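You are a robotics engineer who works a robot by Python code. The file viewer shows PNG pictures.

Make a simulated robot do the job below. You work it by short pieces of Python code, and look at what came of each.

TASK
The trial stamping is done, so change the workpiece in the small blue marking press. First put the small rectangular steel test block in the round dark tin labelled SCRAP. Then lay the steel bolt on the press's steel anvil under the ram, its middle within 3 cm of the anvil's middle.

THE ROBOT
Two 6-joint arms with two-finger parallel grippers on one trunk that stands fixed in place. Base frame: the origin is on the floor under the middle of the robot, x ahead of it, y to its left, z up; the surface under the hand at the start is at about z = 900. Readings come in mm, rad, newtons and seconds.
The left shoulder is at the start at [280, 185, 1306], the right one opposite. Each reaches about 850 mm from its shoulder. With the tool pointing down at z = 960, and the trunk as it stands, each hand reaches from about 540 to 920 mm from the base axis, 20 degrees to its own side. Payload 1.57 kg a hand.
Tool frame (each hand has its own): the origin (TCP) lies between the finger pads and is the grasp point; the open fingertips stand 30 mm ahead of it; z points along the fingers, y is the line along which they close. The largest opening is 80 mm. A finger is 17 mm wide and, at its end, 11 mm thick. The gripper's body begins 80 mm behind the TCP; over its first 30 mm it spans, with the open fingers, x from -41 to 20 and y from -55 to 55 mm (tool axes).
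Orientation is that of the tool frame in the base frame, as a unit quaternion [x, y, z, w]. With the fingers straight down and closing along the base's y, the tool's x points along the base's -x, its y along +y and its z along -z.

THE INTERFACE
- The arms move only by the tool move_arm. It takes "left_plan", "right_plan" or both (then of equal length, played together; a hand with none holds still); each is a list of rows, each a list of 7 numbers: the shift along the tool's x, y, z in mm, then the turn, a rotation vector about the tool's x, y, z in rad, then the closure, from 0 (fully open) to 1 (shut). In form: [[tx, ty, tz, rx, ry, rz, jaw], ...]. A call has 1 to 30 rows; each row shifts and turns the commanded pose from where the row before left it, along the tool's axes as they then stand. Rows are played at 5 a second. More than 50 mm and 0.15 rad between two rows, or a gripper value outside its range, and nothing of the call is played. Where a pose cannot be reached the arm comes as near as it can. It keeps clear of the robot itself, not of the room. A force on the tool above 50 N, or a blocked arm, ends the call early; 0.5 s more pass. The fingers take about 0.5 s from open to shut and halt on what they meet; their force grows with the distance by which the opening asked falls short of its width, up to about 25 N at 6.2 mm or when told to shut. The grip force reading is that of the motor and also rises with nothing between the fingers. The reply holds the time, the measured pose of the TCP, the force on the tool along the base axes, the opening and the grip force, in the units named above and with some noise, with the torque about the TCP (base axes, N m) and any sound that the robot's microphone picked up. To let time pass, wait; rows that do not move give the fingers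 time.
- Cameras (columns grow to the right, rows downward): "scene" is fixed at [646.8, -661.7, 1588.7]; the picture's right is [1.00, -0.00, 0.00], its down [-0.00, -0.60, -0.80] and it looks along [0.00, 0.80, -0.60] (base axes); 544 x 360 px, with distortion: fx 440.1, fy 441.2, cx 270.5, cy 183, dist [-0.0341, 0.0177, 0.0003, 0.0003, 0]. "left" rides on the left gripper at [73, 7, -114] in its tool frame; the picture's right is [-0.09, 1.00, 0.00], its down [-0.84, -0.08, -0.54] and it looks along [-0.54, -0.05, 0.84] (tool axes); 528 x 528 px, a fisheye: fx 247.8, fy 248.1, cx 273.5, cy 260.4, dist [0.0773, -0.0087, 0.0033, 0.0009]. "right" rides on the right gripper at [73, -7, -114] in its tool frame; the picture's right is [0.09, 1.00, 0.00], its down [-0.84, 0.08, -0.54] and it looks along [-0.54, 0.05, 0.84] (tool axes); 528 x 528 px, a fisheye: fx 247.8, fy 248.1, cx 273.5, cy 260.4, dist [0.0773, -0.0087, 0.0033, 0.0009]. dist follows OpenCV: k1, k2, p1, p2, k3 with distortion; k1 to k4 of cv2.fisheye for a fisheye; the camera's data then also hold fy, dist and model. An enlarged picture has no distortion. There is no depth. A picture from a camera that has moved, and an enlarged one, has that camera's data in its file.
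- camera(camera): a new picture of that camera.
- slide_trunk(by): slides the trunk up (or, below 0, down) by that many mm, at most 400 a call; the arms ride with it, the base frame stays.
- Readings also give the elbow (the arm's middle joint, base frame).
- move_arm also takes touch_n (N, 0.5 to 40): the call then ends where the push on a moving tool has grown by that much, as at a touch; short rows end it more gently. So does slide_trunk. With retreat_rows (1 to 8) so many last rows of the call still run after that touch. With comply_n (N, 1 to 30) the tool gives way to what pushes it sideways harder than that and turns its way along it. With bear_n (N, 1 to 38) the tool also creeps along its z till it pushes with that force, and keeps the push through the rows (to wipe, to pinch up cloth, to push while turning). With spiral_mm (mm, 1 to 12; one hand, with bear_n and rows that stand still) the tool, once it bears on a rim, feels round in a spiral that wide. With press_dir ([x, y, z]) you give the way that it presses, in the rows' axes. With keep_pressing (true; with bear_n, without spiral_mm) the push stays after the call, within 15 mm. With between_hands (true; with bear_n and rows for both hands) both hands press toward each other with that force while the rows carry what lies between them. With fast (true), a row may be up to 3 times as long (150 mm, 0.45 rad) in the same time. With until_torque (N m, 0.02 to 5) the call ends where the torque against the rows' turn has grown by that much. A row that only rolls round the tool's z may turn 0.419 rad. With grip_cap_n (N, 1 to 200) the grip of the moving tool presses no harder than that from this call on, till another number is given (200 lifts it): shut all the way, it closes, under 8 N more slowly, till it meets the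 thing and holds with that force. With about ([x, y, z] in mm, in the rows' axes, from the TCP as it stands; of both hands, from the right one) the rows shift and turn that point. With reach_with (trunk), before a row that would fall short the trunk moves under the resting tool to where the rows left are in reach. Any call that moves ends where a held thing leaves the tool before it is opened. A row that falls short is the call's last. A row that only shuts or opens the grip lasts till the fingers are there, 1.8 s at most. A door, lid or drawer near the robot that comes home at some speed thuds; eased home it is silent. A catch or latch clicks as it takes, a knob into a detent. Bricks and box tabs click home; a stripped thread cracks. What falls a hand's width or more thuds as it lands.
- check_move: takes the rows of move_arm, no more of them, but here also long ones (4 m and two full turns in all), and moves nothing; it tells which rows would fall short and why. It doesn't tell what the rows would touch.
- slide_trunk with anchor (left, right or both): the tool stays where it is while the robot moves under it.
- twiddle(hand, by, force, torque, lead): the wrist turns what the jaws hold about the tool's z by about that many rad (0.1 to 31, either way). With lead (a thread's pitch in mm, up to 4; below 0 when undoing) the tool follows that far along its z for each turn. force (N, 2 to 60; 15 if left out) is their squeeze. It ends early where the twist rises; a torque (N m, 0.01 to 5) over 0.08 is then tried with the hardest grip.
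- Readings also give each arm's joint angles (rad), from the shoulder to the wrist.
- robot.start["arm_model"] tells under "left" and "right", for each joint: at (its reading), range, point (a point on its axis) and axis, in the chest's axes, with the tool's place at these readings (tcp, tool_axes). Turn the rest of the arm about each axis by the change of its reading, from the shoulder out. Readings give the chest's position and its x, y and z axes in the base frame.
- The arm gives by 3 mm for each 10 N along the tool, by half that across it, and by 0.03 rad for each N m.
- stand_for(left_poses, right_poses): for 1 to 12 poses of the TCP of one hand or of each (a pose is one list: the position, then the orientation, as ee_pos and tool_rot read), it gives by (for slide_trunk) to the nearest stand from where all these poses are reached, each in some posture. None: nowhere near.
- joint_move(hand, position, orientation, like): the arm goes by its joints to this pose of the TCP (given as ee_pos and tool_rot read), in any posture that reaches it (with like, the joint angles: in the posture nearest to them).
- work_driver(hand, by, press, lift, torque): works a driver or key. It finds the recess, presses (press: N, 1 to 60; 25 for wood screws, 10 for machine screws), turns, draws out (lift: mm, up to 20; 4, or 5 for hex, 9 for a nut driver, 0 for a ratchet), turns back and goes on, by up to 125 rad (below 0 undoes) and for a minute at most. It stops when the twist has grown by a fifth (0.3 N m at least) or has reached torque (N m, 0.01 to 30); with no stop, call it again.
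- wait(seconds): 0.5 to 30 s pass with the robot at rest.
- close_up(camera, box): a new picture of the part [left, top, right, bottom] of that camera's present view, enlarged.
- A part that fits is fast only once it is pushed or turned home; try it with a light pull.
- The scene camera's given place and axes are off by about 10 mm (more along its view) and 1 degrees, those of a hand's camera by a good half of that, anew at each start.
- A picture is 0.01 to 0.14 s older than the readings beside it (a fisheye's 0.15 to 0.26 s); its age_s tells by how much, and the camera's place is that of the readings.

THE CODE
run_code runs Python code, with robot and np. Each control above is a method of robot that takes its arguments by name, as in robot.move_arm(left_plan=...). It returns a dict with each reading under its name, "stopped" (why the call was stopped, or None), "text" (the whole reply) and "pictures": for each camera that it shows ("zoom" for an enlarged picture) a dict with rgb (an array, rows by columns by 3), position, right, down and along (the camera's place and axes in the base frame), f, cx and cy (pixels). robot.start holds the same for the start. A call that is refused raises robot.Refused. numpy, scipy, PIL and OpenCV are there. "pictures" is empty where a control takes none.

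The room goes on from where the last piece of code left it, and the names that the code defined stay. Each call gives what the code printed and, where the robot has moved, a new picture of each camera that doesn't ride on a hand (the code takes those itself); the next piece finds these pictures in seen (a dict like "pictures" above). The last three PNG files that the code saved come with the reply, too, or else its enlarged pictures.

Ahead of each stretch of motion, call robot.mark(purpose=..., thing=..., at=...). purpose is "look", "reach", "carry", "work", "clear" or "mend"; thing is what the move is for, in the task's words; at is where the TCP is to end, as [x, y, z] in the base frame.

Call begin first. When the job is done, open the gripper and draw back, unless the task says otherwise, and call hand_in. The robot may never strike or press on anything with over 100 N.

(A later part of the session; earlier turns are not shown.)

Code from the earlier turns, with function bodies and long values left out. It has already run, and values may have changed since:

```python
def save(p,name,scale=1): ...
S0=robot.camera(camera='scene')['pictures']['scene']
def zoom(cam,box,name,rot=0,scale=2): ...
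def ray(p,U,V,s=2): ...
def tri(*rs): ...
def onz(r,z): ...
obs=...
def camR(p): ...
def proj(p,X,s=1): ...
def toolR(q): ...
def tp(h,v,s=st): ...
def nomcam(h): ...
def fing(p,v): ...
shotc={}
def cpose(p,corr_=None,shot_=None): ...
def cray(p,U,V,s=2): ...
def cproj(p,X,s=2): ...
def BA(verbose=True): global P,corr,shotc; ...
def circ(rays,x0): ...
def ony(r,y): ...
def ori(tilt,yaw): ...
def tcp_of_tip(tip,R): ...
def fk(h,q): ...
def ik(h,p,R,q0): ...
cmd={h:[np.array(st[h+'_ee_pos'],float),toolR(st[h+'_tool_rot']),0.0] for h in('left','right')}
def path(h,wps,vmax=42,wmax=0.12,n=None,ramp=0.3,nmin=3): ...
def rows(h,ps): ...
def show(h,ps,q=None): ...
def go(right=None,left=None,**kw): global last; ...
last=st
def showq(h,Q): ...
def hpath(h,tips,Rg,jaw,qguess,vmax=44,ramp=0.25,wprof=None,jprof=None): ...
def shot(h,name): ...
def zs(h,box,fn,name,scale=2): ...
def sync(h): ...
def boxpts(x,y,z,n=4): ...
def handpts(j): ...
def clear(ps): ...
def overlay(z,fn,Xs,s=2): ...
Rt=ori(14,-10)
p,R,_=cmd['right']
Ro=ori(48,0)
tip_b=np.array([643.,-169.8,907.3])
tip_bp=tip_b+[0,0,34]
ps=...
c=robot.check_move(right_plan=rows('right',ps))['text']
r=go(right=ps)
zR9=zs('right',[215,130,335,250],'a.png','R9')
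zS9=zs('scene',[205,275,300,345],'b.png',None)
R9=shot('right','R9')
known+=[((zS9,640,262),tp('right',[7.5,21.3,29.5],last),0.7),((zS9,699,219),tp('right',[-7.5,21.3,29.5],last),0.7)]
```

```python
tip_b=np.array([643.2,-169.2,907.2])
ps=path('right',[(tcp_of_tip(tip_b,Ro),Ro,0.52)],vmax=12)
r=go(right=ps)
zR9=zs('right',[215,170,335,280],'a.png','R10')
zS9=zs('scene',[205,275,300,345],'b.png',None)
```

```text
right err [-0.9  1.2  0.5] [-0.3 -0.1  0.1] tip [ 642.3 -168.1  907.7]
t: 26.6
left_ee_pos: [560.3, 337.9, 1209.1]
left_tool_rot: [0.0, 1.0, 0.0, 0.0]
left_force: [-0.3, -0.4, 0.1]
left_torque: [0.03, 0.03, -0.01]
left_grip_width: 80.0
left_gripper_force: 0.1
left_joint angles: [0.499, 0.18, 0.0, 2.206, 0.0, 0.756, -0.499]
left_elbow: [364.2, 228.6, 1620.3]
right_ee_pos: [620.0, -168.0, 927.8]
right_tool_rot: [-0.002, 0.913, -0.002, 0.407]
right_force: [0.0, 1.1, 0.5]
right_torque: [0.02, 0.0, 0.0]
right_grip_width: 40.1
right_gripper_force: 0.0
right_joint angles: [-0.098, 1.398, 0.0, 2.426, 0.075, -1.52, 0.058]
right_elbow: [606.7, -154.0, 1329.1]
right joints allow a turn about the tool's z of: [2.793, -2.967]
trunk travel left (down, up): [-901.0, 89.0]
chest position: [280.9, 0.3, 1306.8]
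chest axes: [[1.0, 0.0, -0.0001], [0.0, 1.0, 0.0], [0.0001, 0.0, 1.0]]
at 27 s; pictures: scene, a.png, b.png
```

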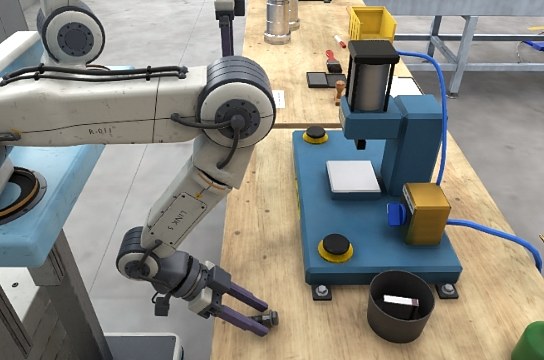

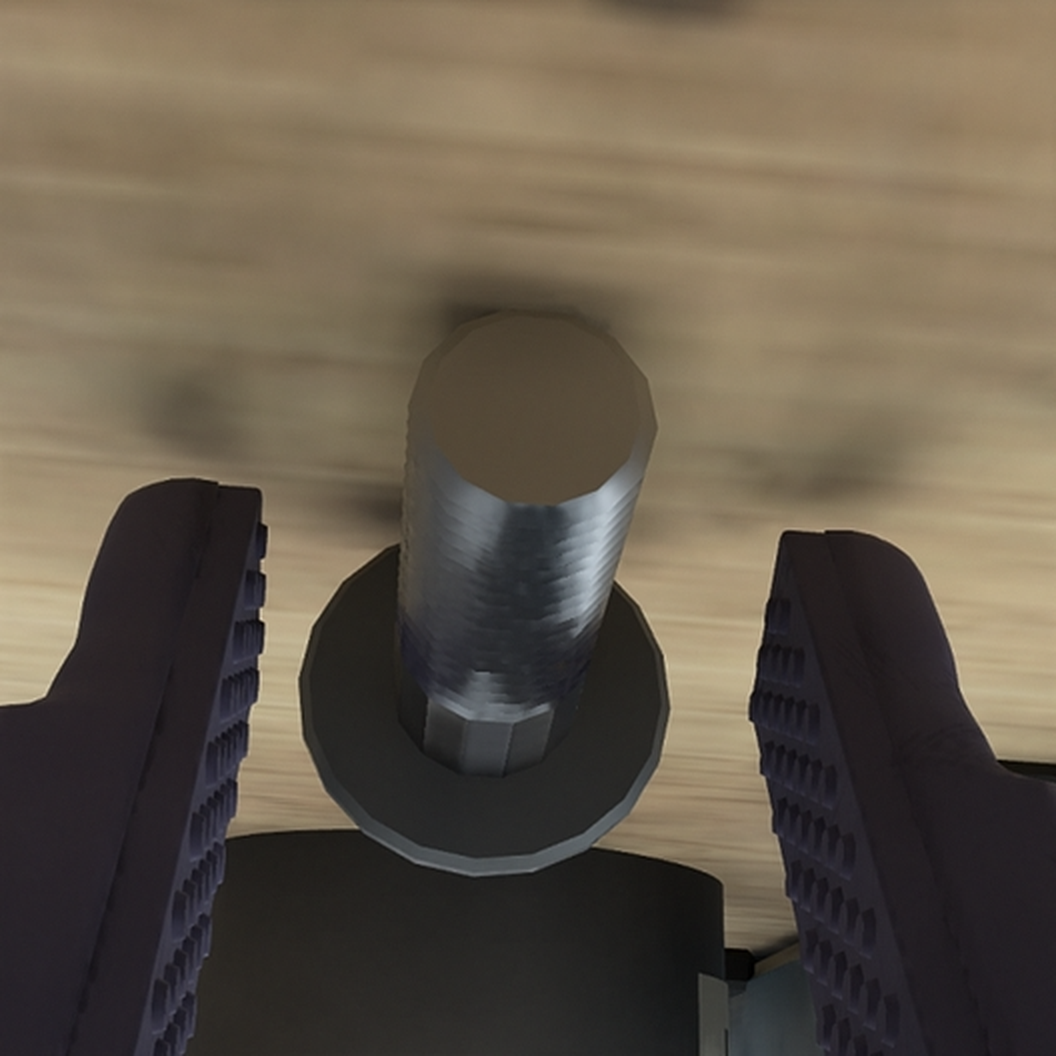

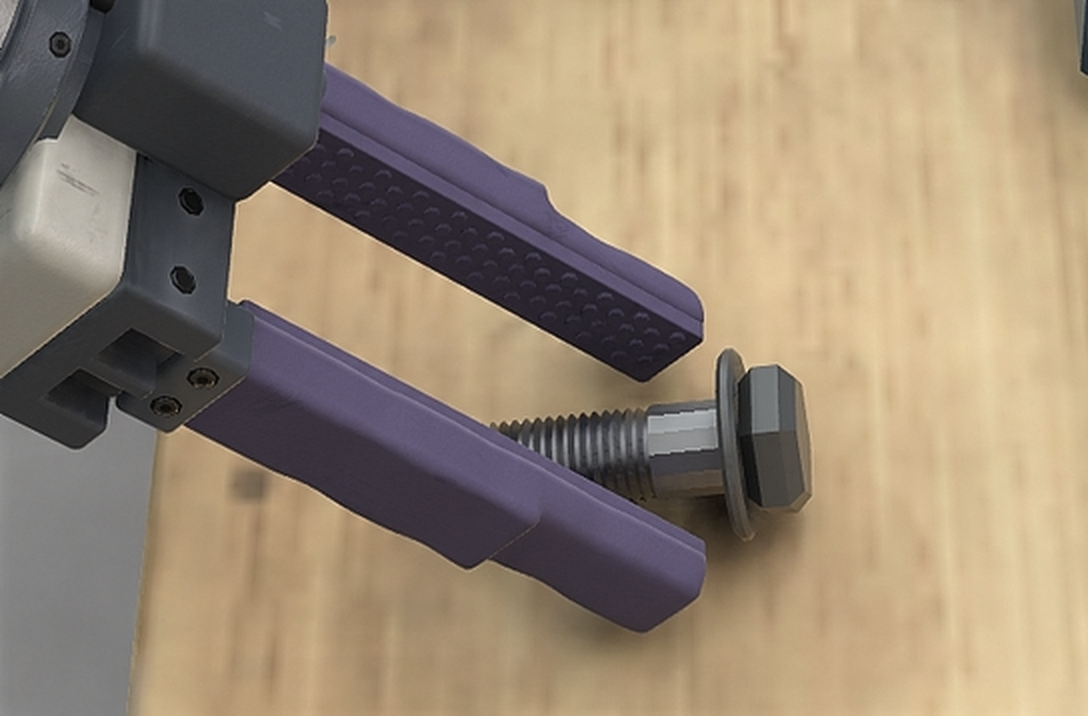

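```python
p,R,_=cmd['right'];p2=p+[1.5,-1.6,-0.5]
r=go(right=[(p2,R,0.62),(p2,R,0.72),(p2,R,1.0)])
zR10=zs('right',[215,170,335,280],'a.png','R10')
zS9=zs('scene',[205,275,300,345],'b.png',None)
sync('right')
tip_grip=tp('right',[0,0,30],last)
held_w=16
heldpts=(boxpts((606,668),(-185,-155),(900,931))-cmd['right'][0])@Ro
bolt_mid_tool=Ro.T@(np.array([636.5,-170,912])-cmd['right'][0])
Ra=ori(48,12);ac=np.mean([P[k] for k in('aFR','aFL','aBR','aBL')],0);print(ac)
tcp_a=ac+[0,0,12.3]-Ra@bolt_mid_tool;tip_a=tcp_a+30*Ra[:,2];print(tip_a)
fa=np.array([np.cos(np.radians(12)),np.sin(np.radians(12)),0])
wp=[([648,-168,935],0),([672,-135,985],1),([705,-20,1003],5),([760,120,1005],10),(tip_a-28*fa+[0,0,13],12)]
psb=path('right',[(tcp_of_tip(t,ori(48,y)),ori(48,y),1) for t,y in wp],vmax=22,ramp=0.2)
show('right',psb);clear(psb+[(tcp_a,Ra,1)])
print(robot.check_move(right_plan=rows('right',psb))['text'])
```

```text
right err [-1.7  1.1  1.3] [-0.2 -0.3  0.1] tip [ 643.1 -169.7  908.1]
t: 27.6
left_ee_pos: [560.2, 338.0, 1209.1]
left_tool_rot: [0.0, 1.0, 0.0, 0.0]
left_force: [-0.2, -0.3, 0.4]
left_mean force: [0.28, -0.16, 0.07]
left_torque: [-0.02, 0.0, 0.0]
left_grip_width: 80.0
left_gripper_force: 0.1
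left_joint angles: [0.499, 0.18, 0.0, 2.206, 0.0, 0.756, -0.499]
left_elbow: [364.2, 228.6, 1620.3]
right_ee_pos: [620.7, -169.7, 928.1]
right_tool_rot: [-0.001, 0.913, -0.001, 0.409]
right_force: [-1.8, 0.8, 0.3]
right_mean force: [-0.26, 0.36, 0.06]
right_torque: [0.01, -0.03, 0.0]
right_grip_width: 14.7
right_gripper_force: 24.9
right_joint angles: [-0.086, 1.4, 0.0, 2.421, 0.066, -1.518, 0.051]
right_elbow: [611.7, -154.7, 1326.6]
right joints allow a turn about the tool's z of: [2.967, -2.967]
trunk travel left (down, up): [-901.0, 89.0]
chest position: [280.9, 0.4, 1306.8]
chest axes: [[1.0, 0.0, -0.0001], [0.0, 1.0, 0.0], [0.0001, 0.0, 1.0]]
[845.6 170.8 979.6]
[851.9 172.4 987.9]
tip [ 643.3 -169.7  910.3] tilt 48 j 1.00 wrist [ 453.8 -169.6 1081. ] cam [ 471.2 -169.7  950.9] [-0.09, 1.39, 0.0, 2.43, 0.06, -1.52, 0.05] 0.0
tip [ 644.3 -169.5  917.1] tilt 48 j 1.00 wrist [ 454.8 -169.4 1087.8] cam [ 472.2 -169.5  957.6] [-0.09, 1.37, 0.0, 2.45, 0.07, -1.51, 0.05] 0.0
tip [ 646.3 -168.7  927.9] tilt 48 j 1.00 wrist [ 456.8 -168.6 1098.6] cam [ 474.2 -168.7  968.5] [-0.09, 1.33, 0.0, 2.47, 0.07, -1.5, 0.06] 0.0
tip [ 650.1 -166.6  942. ] tilt 48 j 1.00 wrist [ 460.6 -166.6 1112.6] cam [ 478.  -166.7  982.5] [-0.1, 1.28, 0.0, 2.5, 0.07, -1.47, 0.06] 0.0
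tip [ 657.3 -158.6  960.7] tilt 48 j 1.00 wrist [ 467.9 -159.3 1131.3] cam [ 485.3 -159.3 1001.2] [-0.13, 1.19, -0.0, 2.53, 0.1, -1.41, 0.07] 0.0
tip [ 666.5 -145.   978.1] tilt 48 j 1.00 wrist [ 477.1 -147.1 1148.8] cam [ 494.5 -147.  1018.7] [-0.19, 1.11, 0.0, 2.54, 0.13, -1.34, 0.09] 0.0
tip [ 674.2 -130.2  986.9] tilt 48 j 1.00 wrist [ 484.8 -133.9 1157.5] cam [ 502.2 -133.6 1027.4] [-0.24, 1.06, -0.0, 2.53, 0.17, -1.28, 0.1] 0.0
tip [ 680.6 -112.2  992. ] tilt 48 j 1.00 wrist [ 491.2 -117.9 1162.7] cam [ 508.6 -117.5 1032.6] [-0.31, 1.03, 0.0, 2.51, 0.22, -1.22, 0.11] 0.0
tip [686.4 -91.1 996.3] tilt 48 j 1.00 wrist [ 497.1  -99.2 1166.9] cam [ 514.5  -98.5 1036.8] [-0.38, 1.0, -0.0, 2.48, 0.27, -1.16, 0.12] 0.0
tip [692.  -68.1 999.5] tilt 48 j 1.00 wrist [ 502.8  -78.9 1170.2] cam [ 520.2  -78.  1040. ] [-0.44, 0.98, 0.0, 2.44, 0.32, -1.1, 0.12] 0.0
tip [ 697.8  -44.8 1001.7] tilt 48 j 1.00 wrist [ 508.8  -58.3 1172.4] cam [ 526.2  -57.1 1042.3] [-0.51, 0.97, -0.0, 2.4, 0.37, -1.04, 0.11] 0.0
tip [ 704.2  -22.5 1002.9] tilt 48 j 1.00 wrist [ 515.4  -38.7 1173.6] cam [ 532.8  -37.2 1043.5] [-0.56, 0.96, -0.0, 2.35, 0.42, -0.99, 0.09] 0.0
tip [ 711.    -1.1 1003.5] tilt 48 j 1.00 wrist [ 522.4  -19.7 1174.1] cam [ 539.8  -18.1 1044. ] [-0.6, 0.96, 0.0, 2.29, 0.46, -0.93, 0.06] 0.0
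tip [ 717.8   21.1 1003.9] tilt 48 j 1.00 wrist [ 529.5   -0.1 1174.6] cam [ 546.8    1.8 1044.5] [-0.64, 0.96, 0.0, 2.24, 0.5, -0.88, 0.03] 0.0
tip [ 724.8   43.4 1004.3] tilt 48 j 1.00 wrist [ 536.8   19.7 1175. ] cam [ 554.1   21.9 1044.9] [-0.67, 0.96, -0.0, 2.17, 0.55, -0.83, -0.01] 0.0
tip [ 732.4   65.3 1004.6] tilt 48 j 1.00 wrist [ 544.7   39.1 1175.3] cam [ 562.    41.5 1045.2] [-0.7, 0.97, -0.0, 2.11, 0.6, -0.78, -0.05] 0.0
tip [ 740.8   86.1 1004.8] tilt 48 j 1.00 wrist [ 553.5   57.5 1175.5] cam [ 570.7   60.  1045.4] [-0.73, 0.98, 0.0, 2.03, 0.65, -0.73, -0.1] 0.0
tip [ 750.3  105.1 1005. ] tilt 48 j 1.00 wrist [ 563.4   74.2 1175.6] cam [ 580.6   76.9 1045.5] [-0.74, 1.0, -0.0, 1.96, 0.69, -0.69, -0.16] 0.0
tip [ 761.3  121.7 1005. ] tilt 48 j 1.00 wrist [ 574.8   88.7 1175.7] cam [ 591.9   91.6 1045.5] [-0.75, 1.01, 0.0, 1.89, 0.73, -0.65, -0.21] 0.0
tip [ 775.7  136.4 1004.5] tilt 48 j 1.00 wrist [ 589.5  101.4 1175.1] cam [ 606.6  104.5 1045. ] [-0.75, 1.04, 0.0, 1.8, 0.77, -0.6, -0.28] 0.0
tip [ 791.8  148.3 1003.4] tilt 48 j 1.00 wrist [ 605.9  111.7 1174.1] cam [ 623.  115. 1044.] [-0.74, 1.07, -0.0, 1.72, 0.82, -0.56, -0.35] 0.0
tip [ 805.7  156.8 1002.4] tilt 48 j 1.00 wrist [ 620.  119. 1173.] cam [ 637.1  122.4 1042.9] [-0.73, 1.09, 0.0, 1.65, 0.85, -0.52, -0.41] 0.0
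tip [ 816.   162.4 1001.5] tilt 48 j 1.00 wrist [ 630.6  123.7 1172.2] cam [ 647.6  127.2 1042.1] [-0.72, 1.11, 0.0, 1.59, 0.88, -0.49, -0.46] 0.0
tip [ 822.4  165.6 1001.1] tilt 48 j 1.00 wrist [ 637.   126.4 1171.7] cam [ 654.   129.9 1041.6] [-0.72, 1.12, -0.0, 1.56, 0.91, -0.48, -0.49] 0.0
tip [ 824.5  166.6 1000.9] tilt 48 j 1.00 wrist [ 639.2  127.3 1171.5] cam [ 656.2  130.8 1041.4] [-0.72, 1.13, 0.0, 1.55, 0.91, -0.47, -0.5] 0.0
[ 643. -170.  910.] {'table': 3}
[ 644. -169.  917.] {'table': 10}
[ 646. -169.  928.] {'table': 21}
[ 650. -167.  942.] {'table': 35}
[ 657. -159.  961.] {'table': 53}
[ 667. -145.  978.] {'base': 53}
[ 674. -130.  987.] {'base': 42}
[ 681. -112.  992.] {'base': 35, 'btn': 50}
[686. -91. 996.] {'base': 36, 'btn': 41}
[692. -68. 999.] {'base': 38, 'btn': 35}
[ 698.  -45. 1002.] {'base': 41, 'btn': 31}
[ 704.  -23. 1003.] {'base': 42, 'btn': 26}
[ 711.   -1. 1003.] {'base': 42, 'btn': 22}
[ 718.   21. 1004.] {'base': 43, 'btn': 28}
[ 725.   43. 1004.] {'base': 43, 'btn': 47}
[ 732.   65. 1005.] {'anvil': 48, 'base': 44}
[ 741.   86. 1005.] {'anvil': 32, 'base': 44}
[ 750.  105. 1005.] {'anvil': 23, 'base': 44}
[ 761.  122. 1005.] {'anvil': 17, 'base': 44}
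[ 776.  136. 1004.] {'ram': 52, 'anvil': 17, 'base': 43}
[ 792.  148. 1003.] {'head': 60, 'ram': 41, 'anvil': 16, 'base': 42}
[ 806.  157. 1002.] {'head': 44, 'ram': 35, 'anvil': 15, 'base': 41}
[ 816.  162. 1002.] {'head': 33, 'ram': 35, 'anvil': 14, 'base': 41}
[ 822.  166. 1001.] {'head': 27, 'ram': 36, 'anvil': 13, 'base': 40}
[ 825.  167. 1001.] {'head': 25, 'ram': 36, 'anvil': 13, 'base': 40}
[852. 172. 988.] {'head': 4, 'ram': 33, 'col': 38, 'anvil': 0, 'base': 27}
every row is in reach
at 28 s; pictures: scene, a.png, b.png
```

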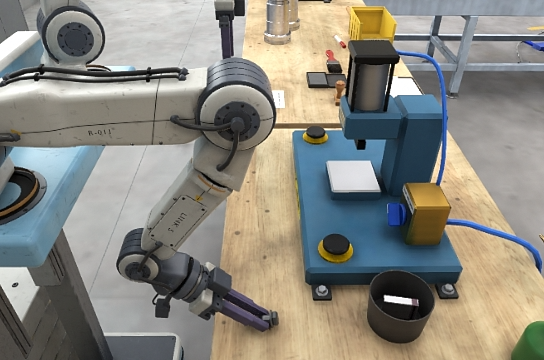

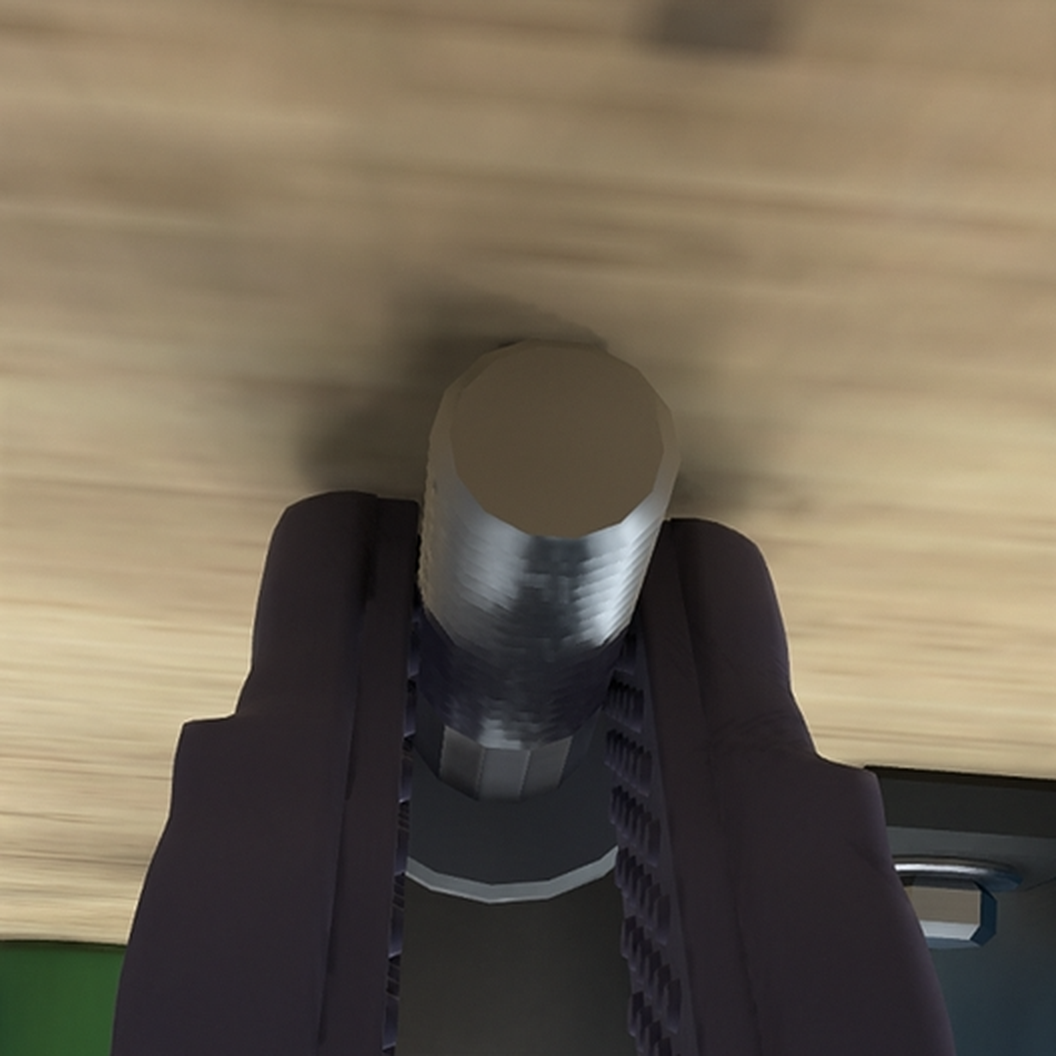

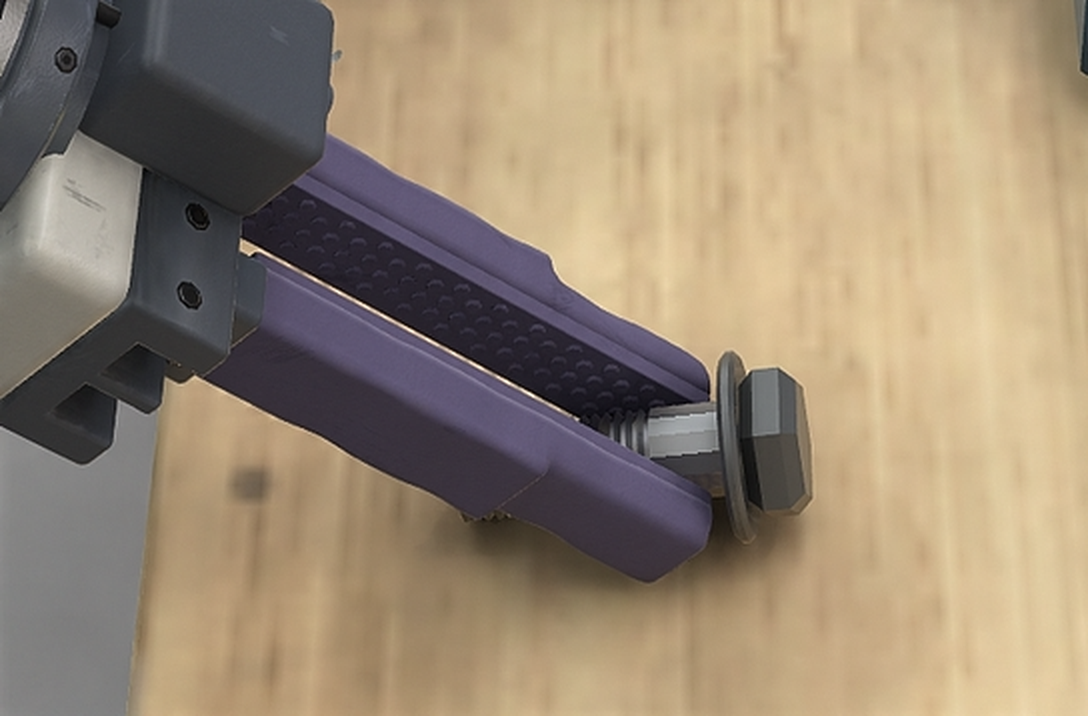

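```python
tcp_a=tcp_a-4*fa;tip_a=tcp_a+30*Ra[:,2]
robot.mark(purpose='carry',thing='steel bolt to the anvil',at=list(map(float,tcp_a)))
ps=path('right',[(tcp_of_tip(t,ori(48,y)),ori(48,y),1) for t,y in [([648,-168,935],0),([664,-148,968],1)]],vmax=16,ramp=0.3)
r=go(right=ps)
zR11=zs('right',[215,170,335,280],'a.png','R11')
uv=cproj(S0,tp('right',[0,0,30],r),1)
zS9=zs('scene',[int(uv[0]-48),int(uv[1]-35),int(uv[0]+47),int(uv[1]+35)],'b.png',None)
```

```text
right err [ 0.5 -0.2 -0.7] [-0.3  0.1 -0. ] tip [ 664.5 -148.3  967.3]
t: 29.4
left_ee_pos: [560.3, 337.9, 1209.0]
left_tool_rot: [0.0, 1.0, 0.0, 0.0]
left_force: [-0.3, -0.9, 0.3]
left_torque: [-0.02, 0.0, 0.01]
left_grip_width: 80.0
left_gripper_force: 0.0
left_joint angles: [0.497, 0.18, 0.0, 2.206, 0.0, 0.756, -0.497]
left_elbow: [364.2, 228.6, 1620.3]
right_ee_pos: [642.2, -148.6, 987.4]
right_tool_rot: [-0.009, 0.914, 0.001, 0.406]
right_force: [0.2, 0.5, -0.4]
right_torque: [-0.01, 0.0, -0.03]
right_grip_width: 14.7
right_gripper_force: 25.6
right_joint angles: [-0.175, 1.152, 0.0, 2.52, 0.124, -1.363, 0.079]
right_elbow: [588.8, -131.6, 1406.4]
right joints allow a turn about the tool's z of: [2.793, -2.967]
trunk travel left (down, up): [-901.0, 89.0]
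chest position: [280.9, 0.3, 1306.8]
chest axes: [[1.0, 0.0, -0.0001], [0.0, 1.0, 0.0], [0.0001, 0.0, 1.0]]
at 29 s; pictures: scene, a.png, b.png
```

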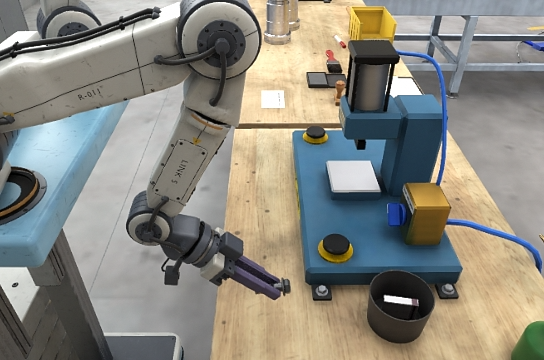

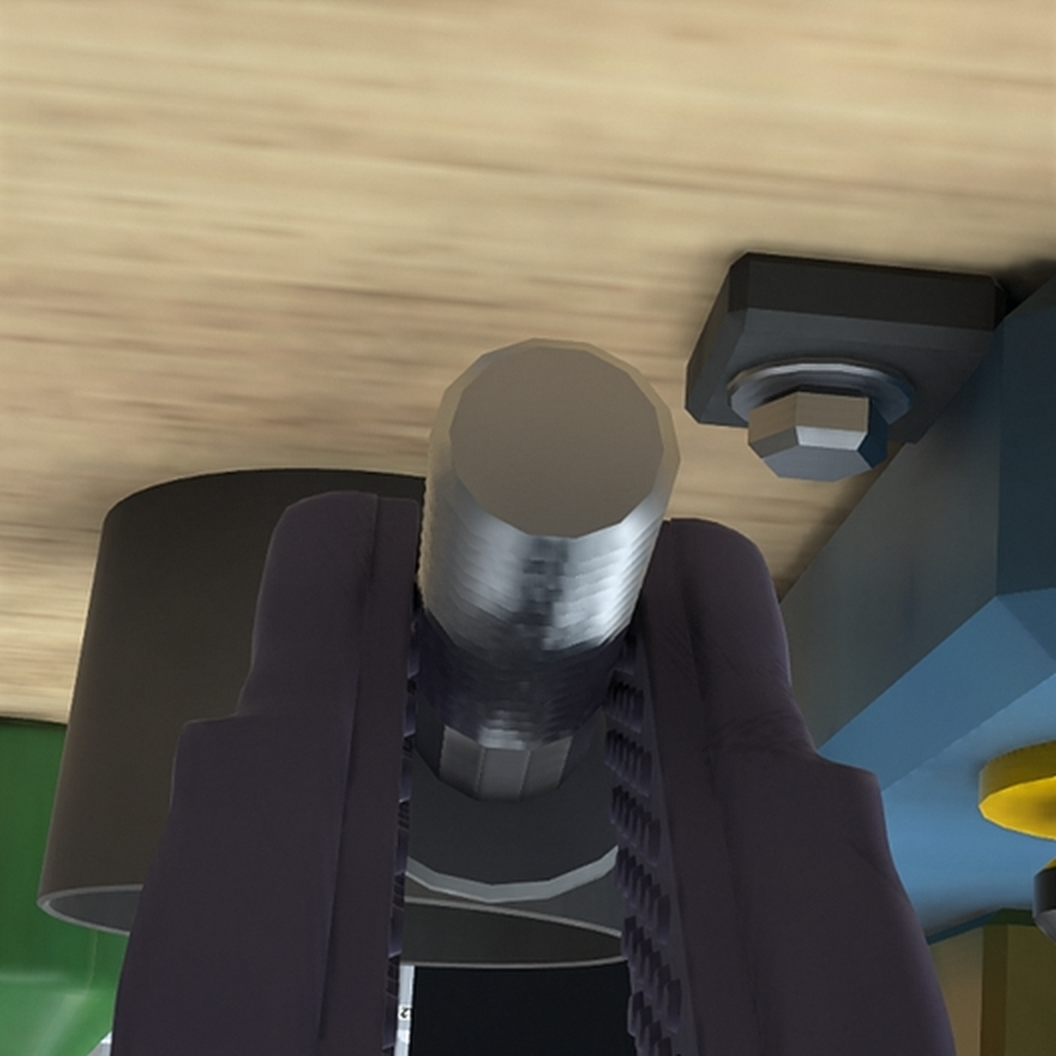

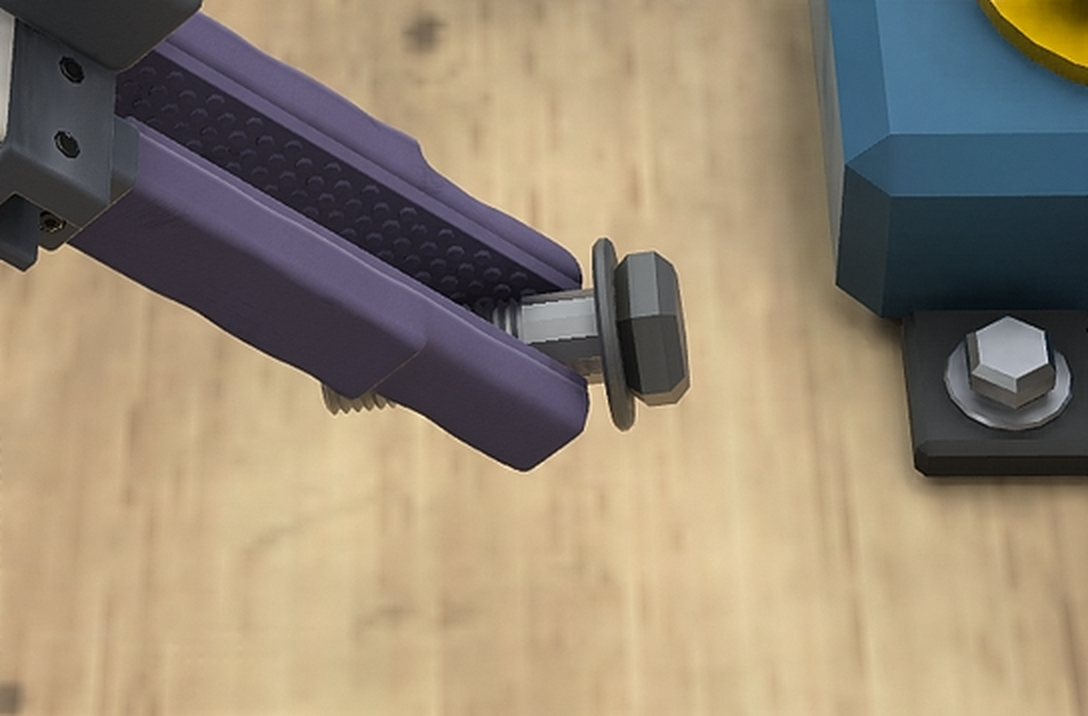

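```python
wp=[([676,-112,988],2),([703,-15,1000],5),([758,120,1004],10),(tip_a-14*fa+[0,0,9],12)]
psb=path('right',[(tcp_of_tip(t,ori(48,y)),ori(48,y),1) for t,y in wp],vmax=20,ramp=0.25)
print(len(psb));clear(psb[-8:])
c=robot.check_move(right_plan=rows('right',psb))['text'];assert 'every row is in reach' in c
r=go(right=psb)
zR12=zs('right',[215,170,335,280],'a.png','R12')
zS4b=zs('scene',[300,100,410,205],'b.png',None)
zR13=zs('right',[150,120,420,330],'c.png','R12');overlay(zR13,'c.png',[P[k] for k in('aFR','aFL','aBR','aBL')])
```

```text
26
[ 769.  131. 1004.] {'ram': 59, 'anvil': 16, 'base': 43}
[ 784.  143. 1002.] {'ram': 47, 'anvil': 15, 'base': 41}
[ 798.  152. 1001.] {'head': 53, 'ram': 40, 'anvil': 13, 'base': 40}
[ 811.  158. 1000.] {'head': 39, 'ram': 37, 'anvil': 12, 'base': 39}
[821. 163. 998.] {'head': 29, 'ram': 39, 'anvil': 11, 'base': 37}
[828. 166. 998.] {'head': 21, 'ram': 39, 'anvil': 10, 'base': 37}
[833. 168. 997.] {'head': 17, 'ram': 40, 'col': 58, 'anvil': 9, 'base': 36}
[834. 169. 997.] {'head': 15, 'ram': 40, 'col': 56, 'anvil': 9, 'base': 36}
right err [-1.   0.5 -1.5] [-0.2  0.1 -0.3] tip [833.3 169.1 995.4]
t: 35.0
left_ee_pos: [560.3, 338.0, 1209.0]
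left_tool_rot: [0.0, 1.0, 0.0, 0.0]
left_force: [-1.2, 0.9, 0.6]
left_torque: [0.02, 0.0, -0.03]
left_grip_width: 80.0
left_gripper_force: 0.1
left_joint angles: [0.499, 0.18, 0.0, 2.206, 0.0, 0.756, -0.499]
left_elbow: [364.2, 228.6, 1620.3]
right_ee_pos: [811.5, 164.6, 1015.5]
right_tool_rot: [-0.094, 0.909, 0.04, 0.404]
right_force: [-0.4, -0.1, -1.0]
right_torque: [-0.02, 0.05, 0.01]
right_grip_width: 14.7
right_gripper_force: 24.5
right_joint angles: [-0.707, 1.157, 0.0, 1.487, 0.96, -0.456, -0.559]
right_elbow: [519.2, 19.2, 1404.2]
right joints allow a turn about the tool's z of: [3.491, -2.443]
trunk travel left (down, up): [-901.0, 89.0]
chest position: [280.9, 0.4, 1306.8]
chest axes: [[1.0, 0.0, -0.0001], [0.0, 1.0, -0.0001], [0.0001, 0.0001, 1.0]]
at 35 s; pictures: scene, a.png, b.png, c.png
```

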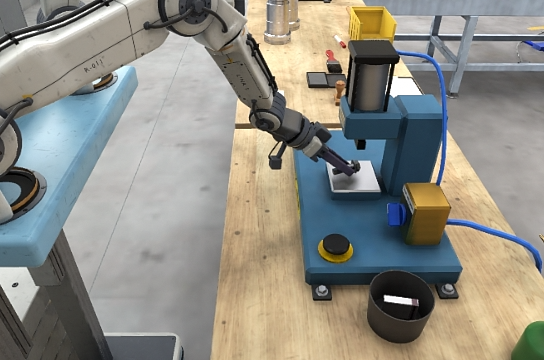

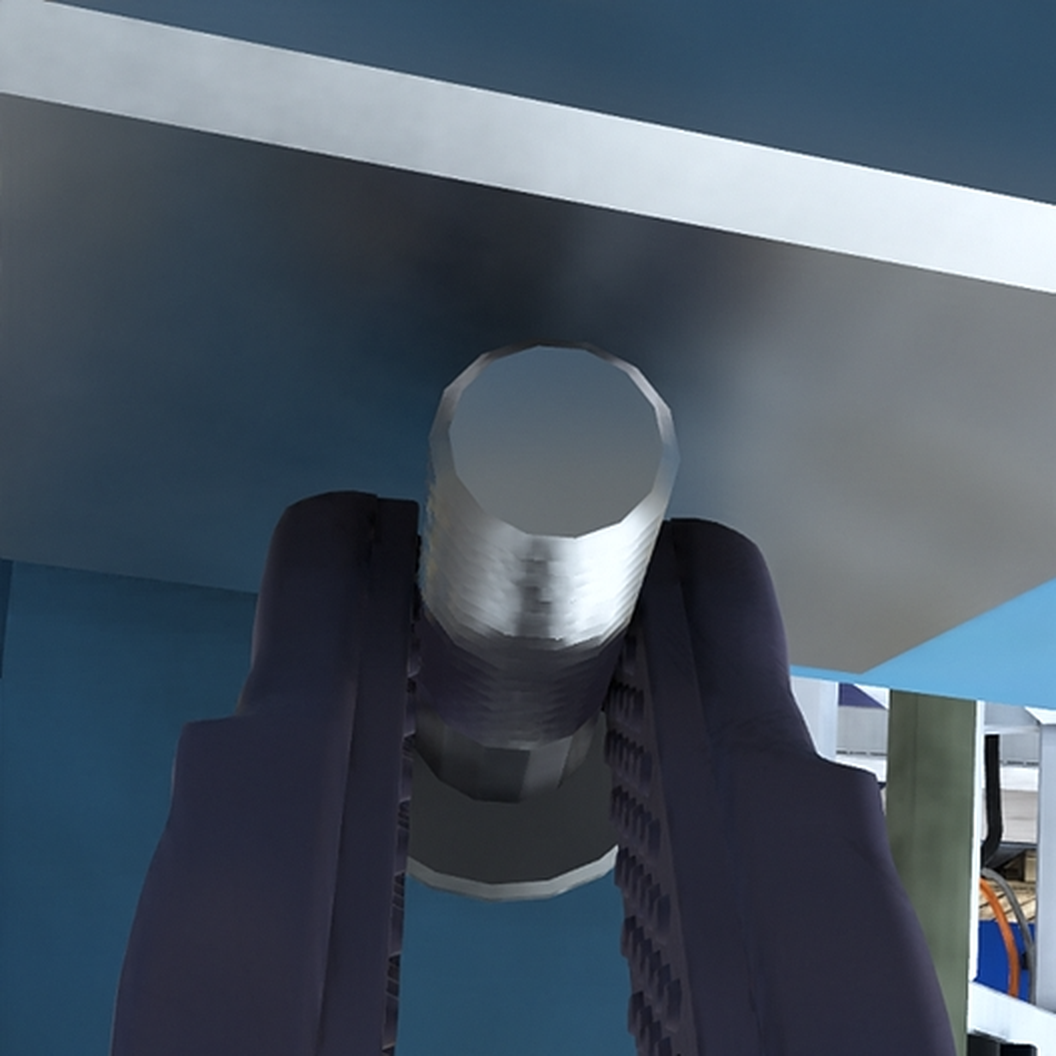

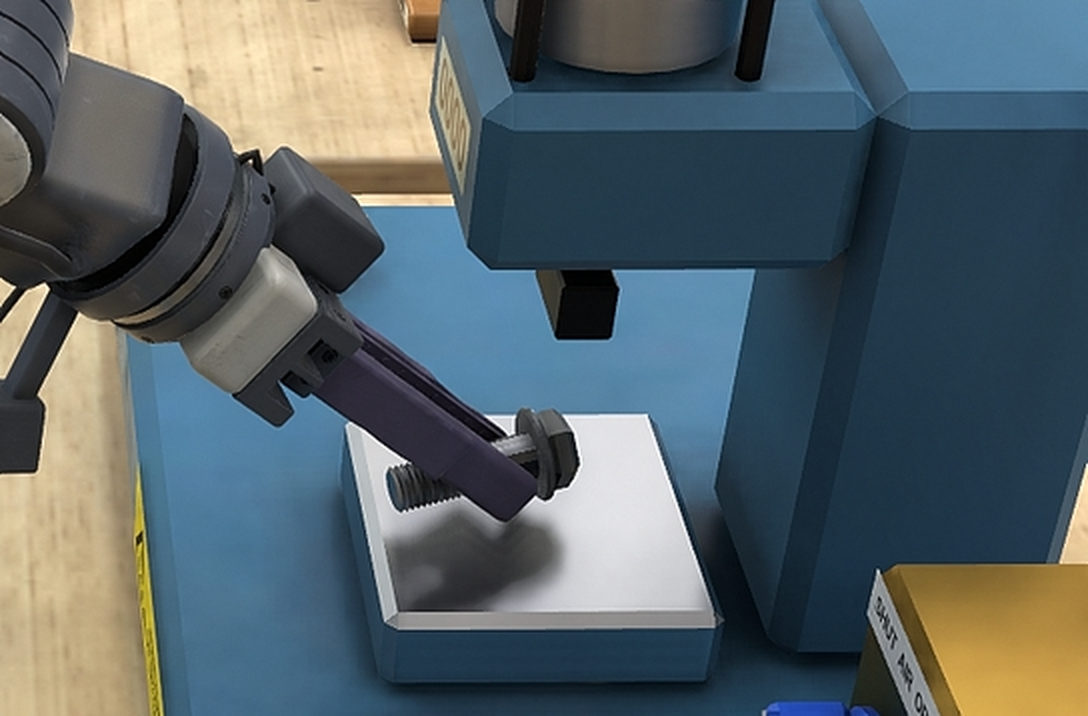

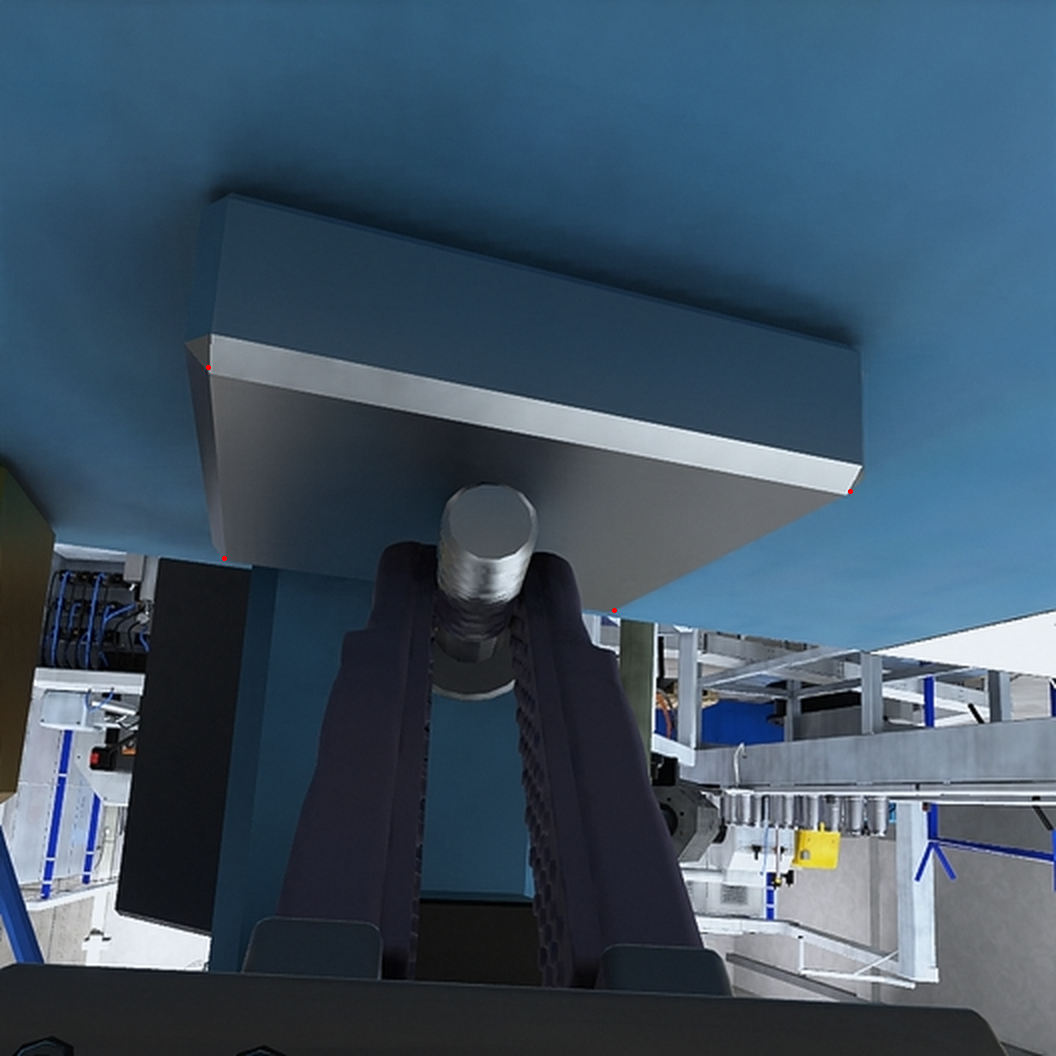

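```python
sync('right')
t0=cmd['right'][0]+30*Ra[:,2];t1=np.r_[(tip_a+2*fa)[:2],991.]
tl=[t0+(t1-t0)*u for u in(.2,.5,.8,1)]+[t1-[0,0,d] for d in(1.2,2.2,3,3.8,4.6,5.4,6.2)]
r=go(right=[(tcp_of_tip(t,Ra),Ra,1) for t in tl],touch_n=2.5)
zR12=zs('right',[215,170,335,280],'a.png','R13')
zS4b=zs('scene',[300,100,410,205],'b.png',None)
```

```text
right err [ 2.9 -1.4  2. ] [-0.2 -0.1 -0.4] tip [852.9 170.4 986.8]
t: 37.9
left_ee_pos: [560.2, 338.0, 1209.0]
left_tool_rot: [0.0, 1.0, 0.0, 0.0]
left_force: [0.4, -0.3, 0.5]
left_torque: [0.0, 0.02, 0.0]
left_grip_width: 80.0
left_gripper_force: 0.1
left_joint angles: [0.499, 0.18, 0.0, 2.206, 0.0, 0.756, -0.499]
left_elbow: [364.2, 228.6, 1620.3]
right_ee_pos: [831.0, 166.0, 1006.9]
right_tool_rot: [-0.093, 0.909, 0.039, 0.405]
right_force: [-0.4, 0.4, -0.1]
right_torque: [-0.05, -0.04, 0.0]
right_grip_width: 14.7
right_gripper_force: 25.5
right_joint angles: [-0.689, 1.208, 0.0, 1.393, 1.012, -0.426, -0.634]
right_elbow: [527.5, 16.6, 1387.7]
right joints allow a turn about the tool's z of: [3.665, -2.269]
trunk travel left (down, up): [-901.0, 89.0]
chest position: [280.9, 0.4, 1306.8]
chest axes: [[1.0, 0.0, 0.0], [0.0, 1.0, 0.0], [0.0, 0.0, 1.0]]
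stopped in row 11 (right hand): the force on the tool changed by as much as was asked; the commanded pose now lies on the row's line, as far along as the tool got
at 38 s; pictures: scene, a.png, b.png
```

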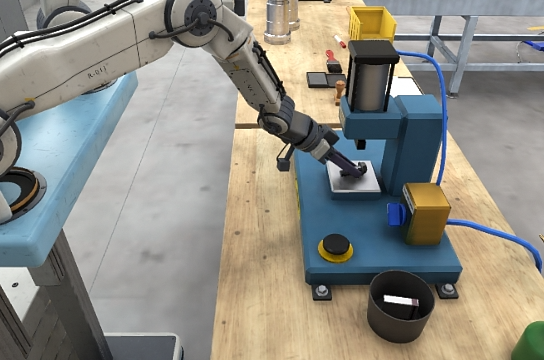

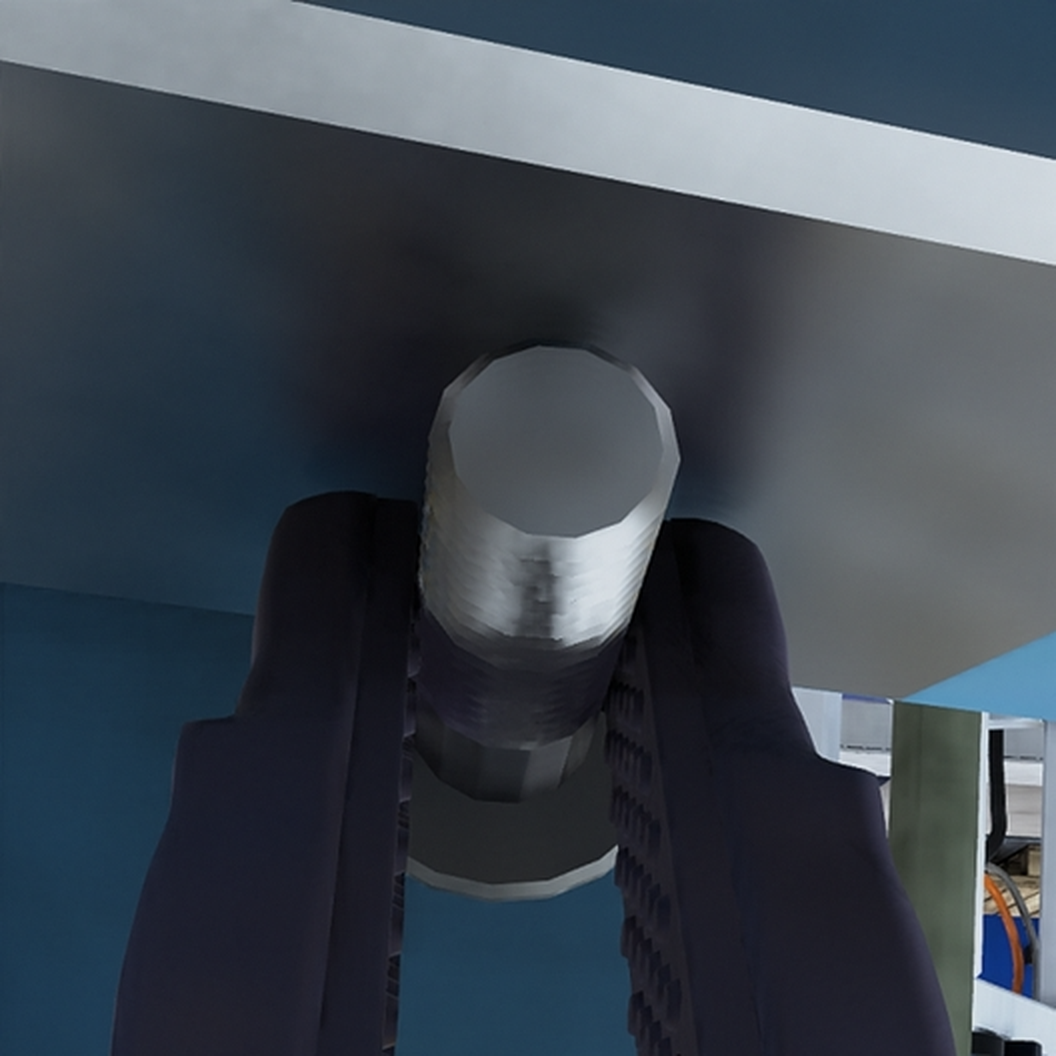

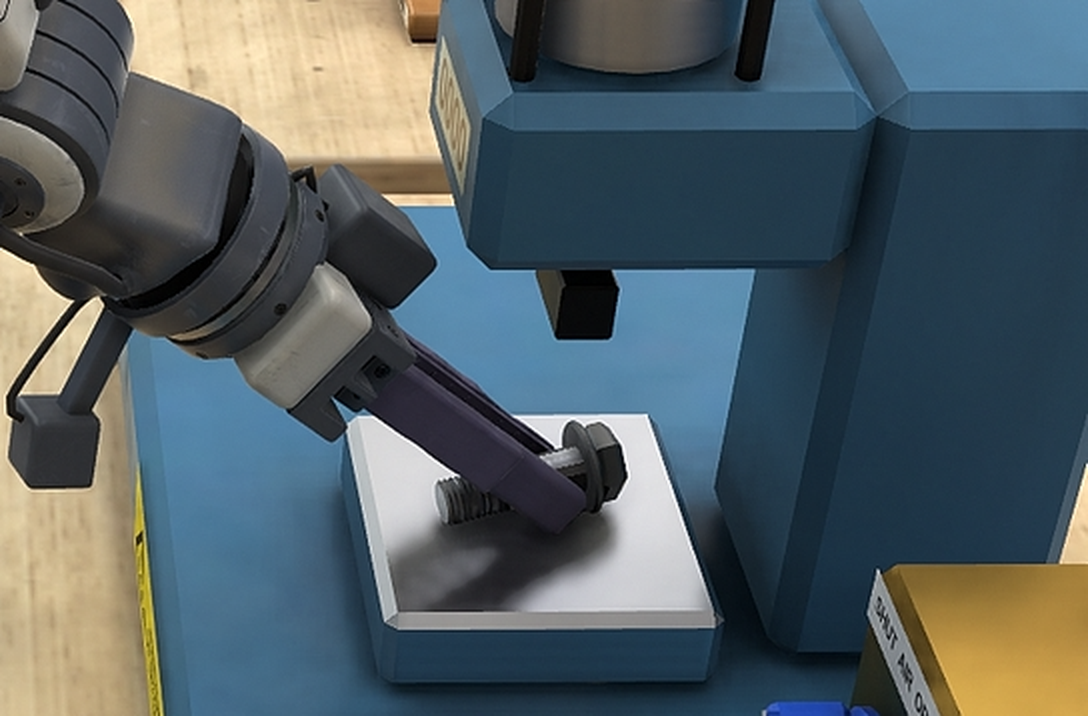

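```python
tip_end=np.array([700.,105.,1075.]);Re=ori(46,10)
robot.mark(purpose='clear',thing='steel bolt',at=list(map(float,tcp_of_tip(tip_end,Re))))
p,R,_=cmd['right']
r=go(right=[(p,R,j) for j in(0.82,0.76,0.55)])
zR12=zs('right',[215,170,335,280],'a.png','R13')
zS4b=zs('scene',[300,100,410,205],'b.png',None)
```

```text
right err [ 0.2 -0.2 -0.4] [-0.1 -0.1  0.5] tip [853.  170.3 986.4]
t: 39.0
left_ee_pos: [560.3, 338.0, 1209.1]
left_tool_rot: [0.0, 1.0, 0.0, 0.0]
left_force: [0.1, 0.8, 0.2]
left_mean force: [0.0, 0.22, 0.02]
left_torque: [0.01, -0.02, 0.01]
left_grip_width: 80.0
left_gripper_force: 0.1
left_joint angles: [0.497, 0.18, 0.0, 2.206, 0.0, 0.756, -0.499]
left_elbow: [364.2, 228.6, 1620.3]
right_ee_pos: [831.2, 165.8, 1006.5]
right_tool_rot: [-0.097, 0.908, 0.04, 0.405]
right_force: [0.0, 0.5, 0.0]
right_mean force: [-0.08, -0.1, 0.34]
right_torque: [0.0, -0.01, 0.01]
right_grip_width: 35.5
right_gripper_force: 0.0
right_joint angles: [-0.686, 1.208, 0.0, 1.395, 0.995, -0.422, -0.623]
right_elbow: [527.5, 16.6, 1387.7]
right joints allow a turn about the tool's z of: [3.665, -2.269]
trunk travel left (down, up): [-901.0, 89.0]
chest position: [280.9, 0.4, 1306.8]
chest axes: [[1.0, 0.0, -0.0001], [0.0, 1.0, -0.0001], [0.0001, 0.0001, 1.0]]
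at 39 s; pictures: scene, a.png, b.png
```

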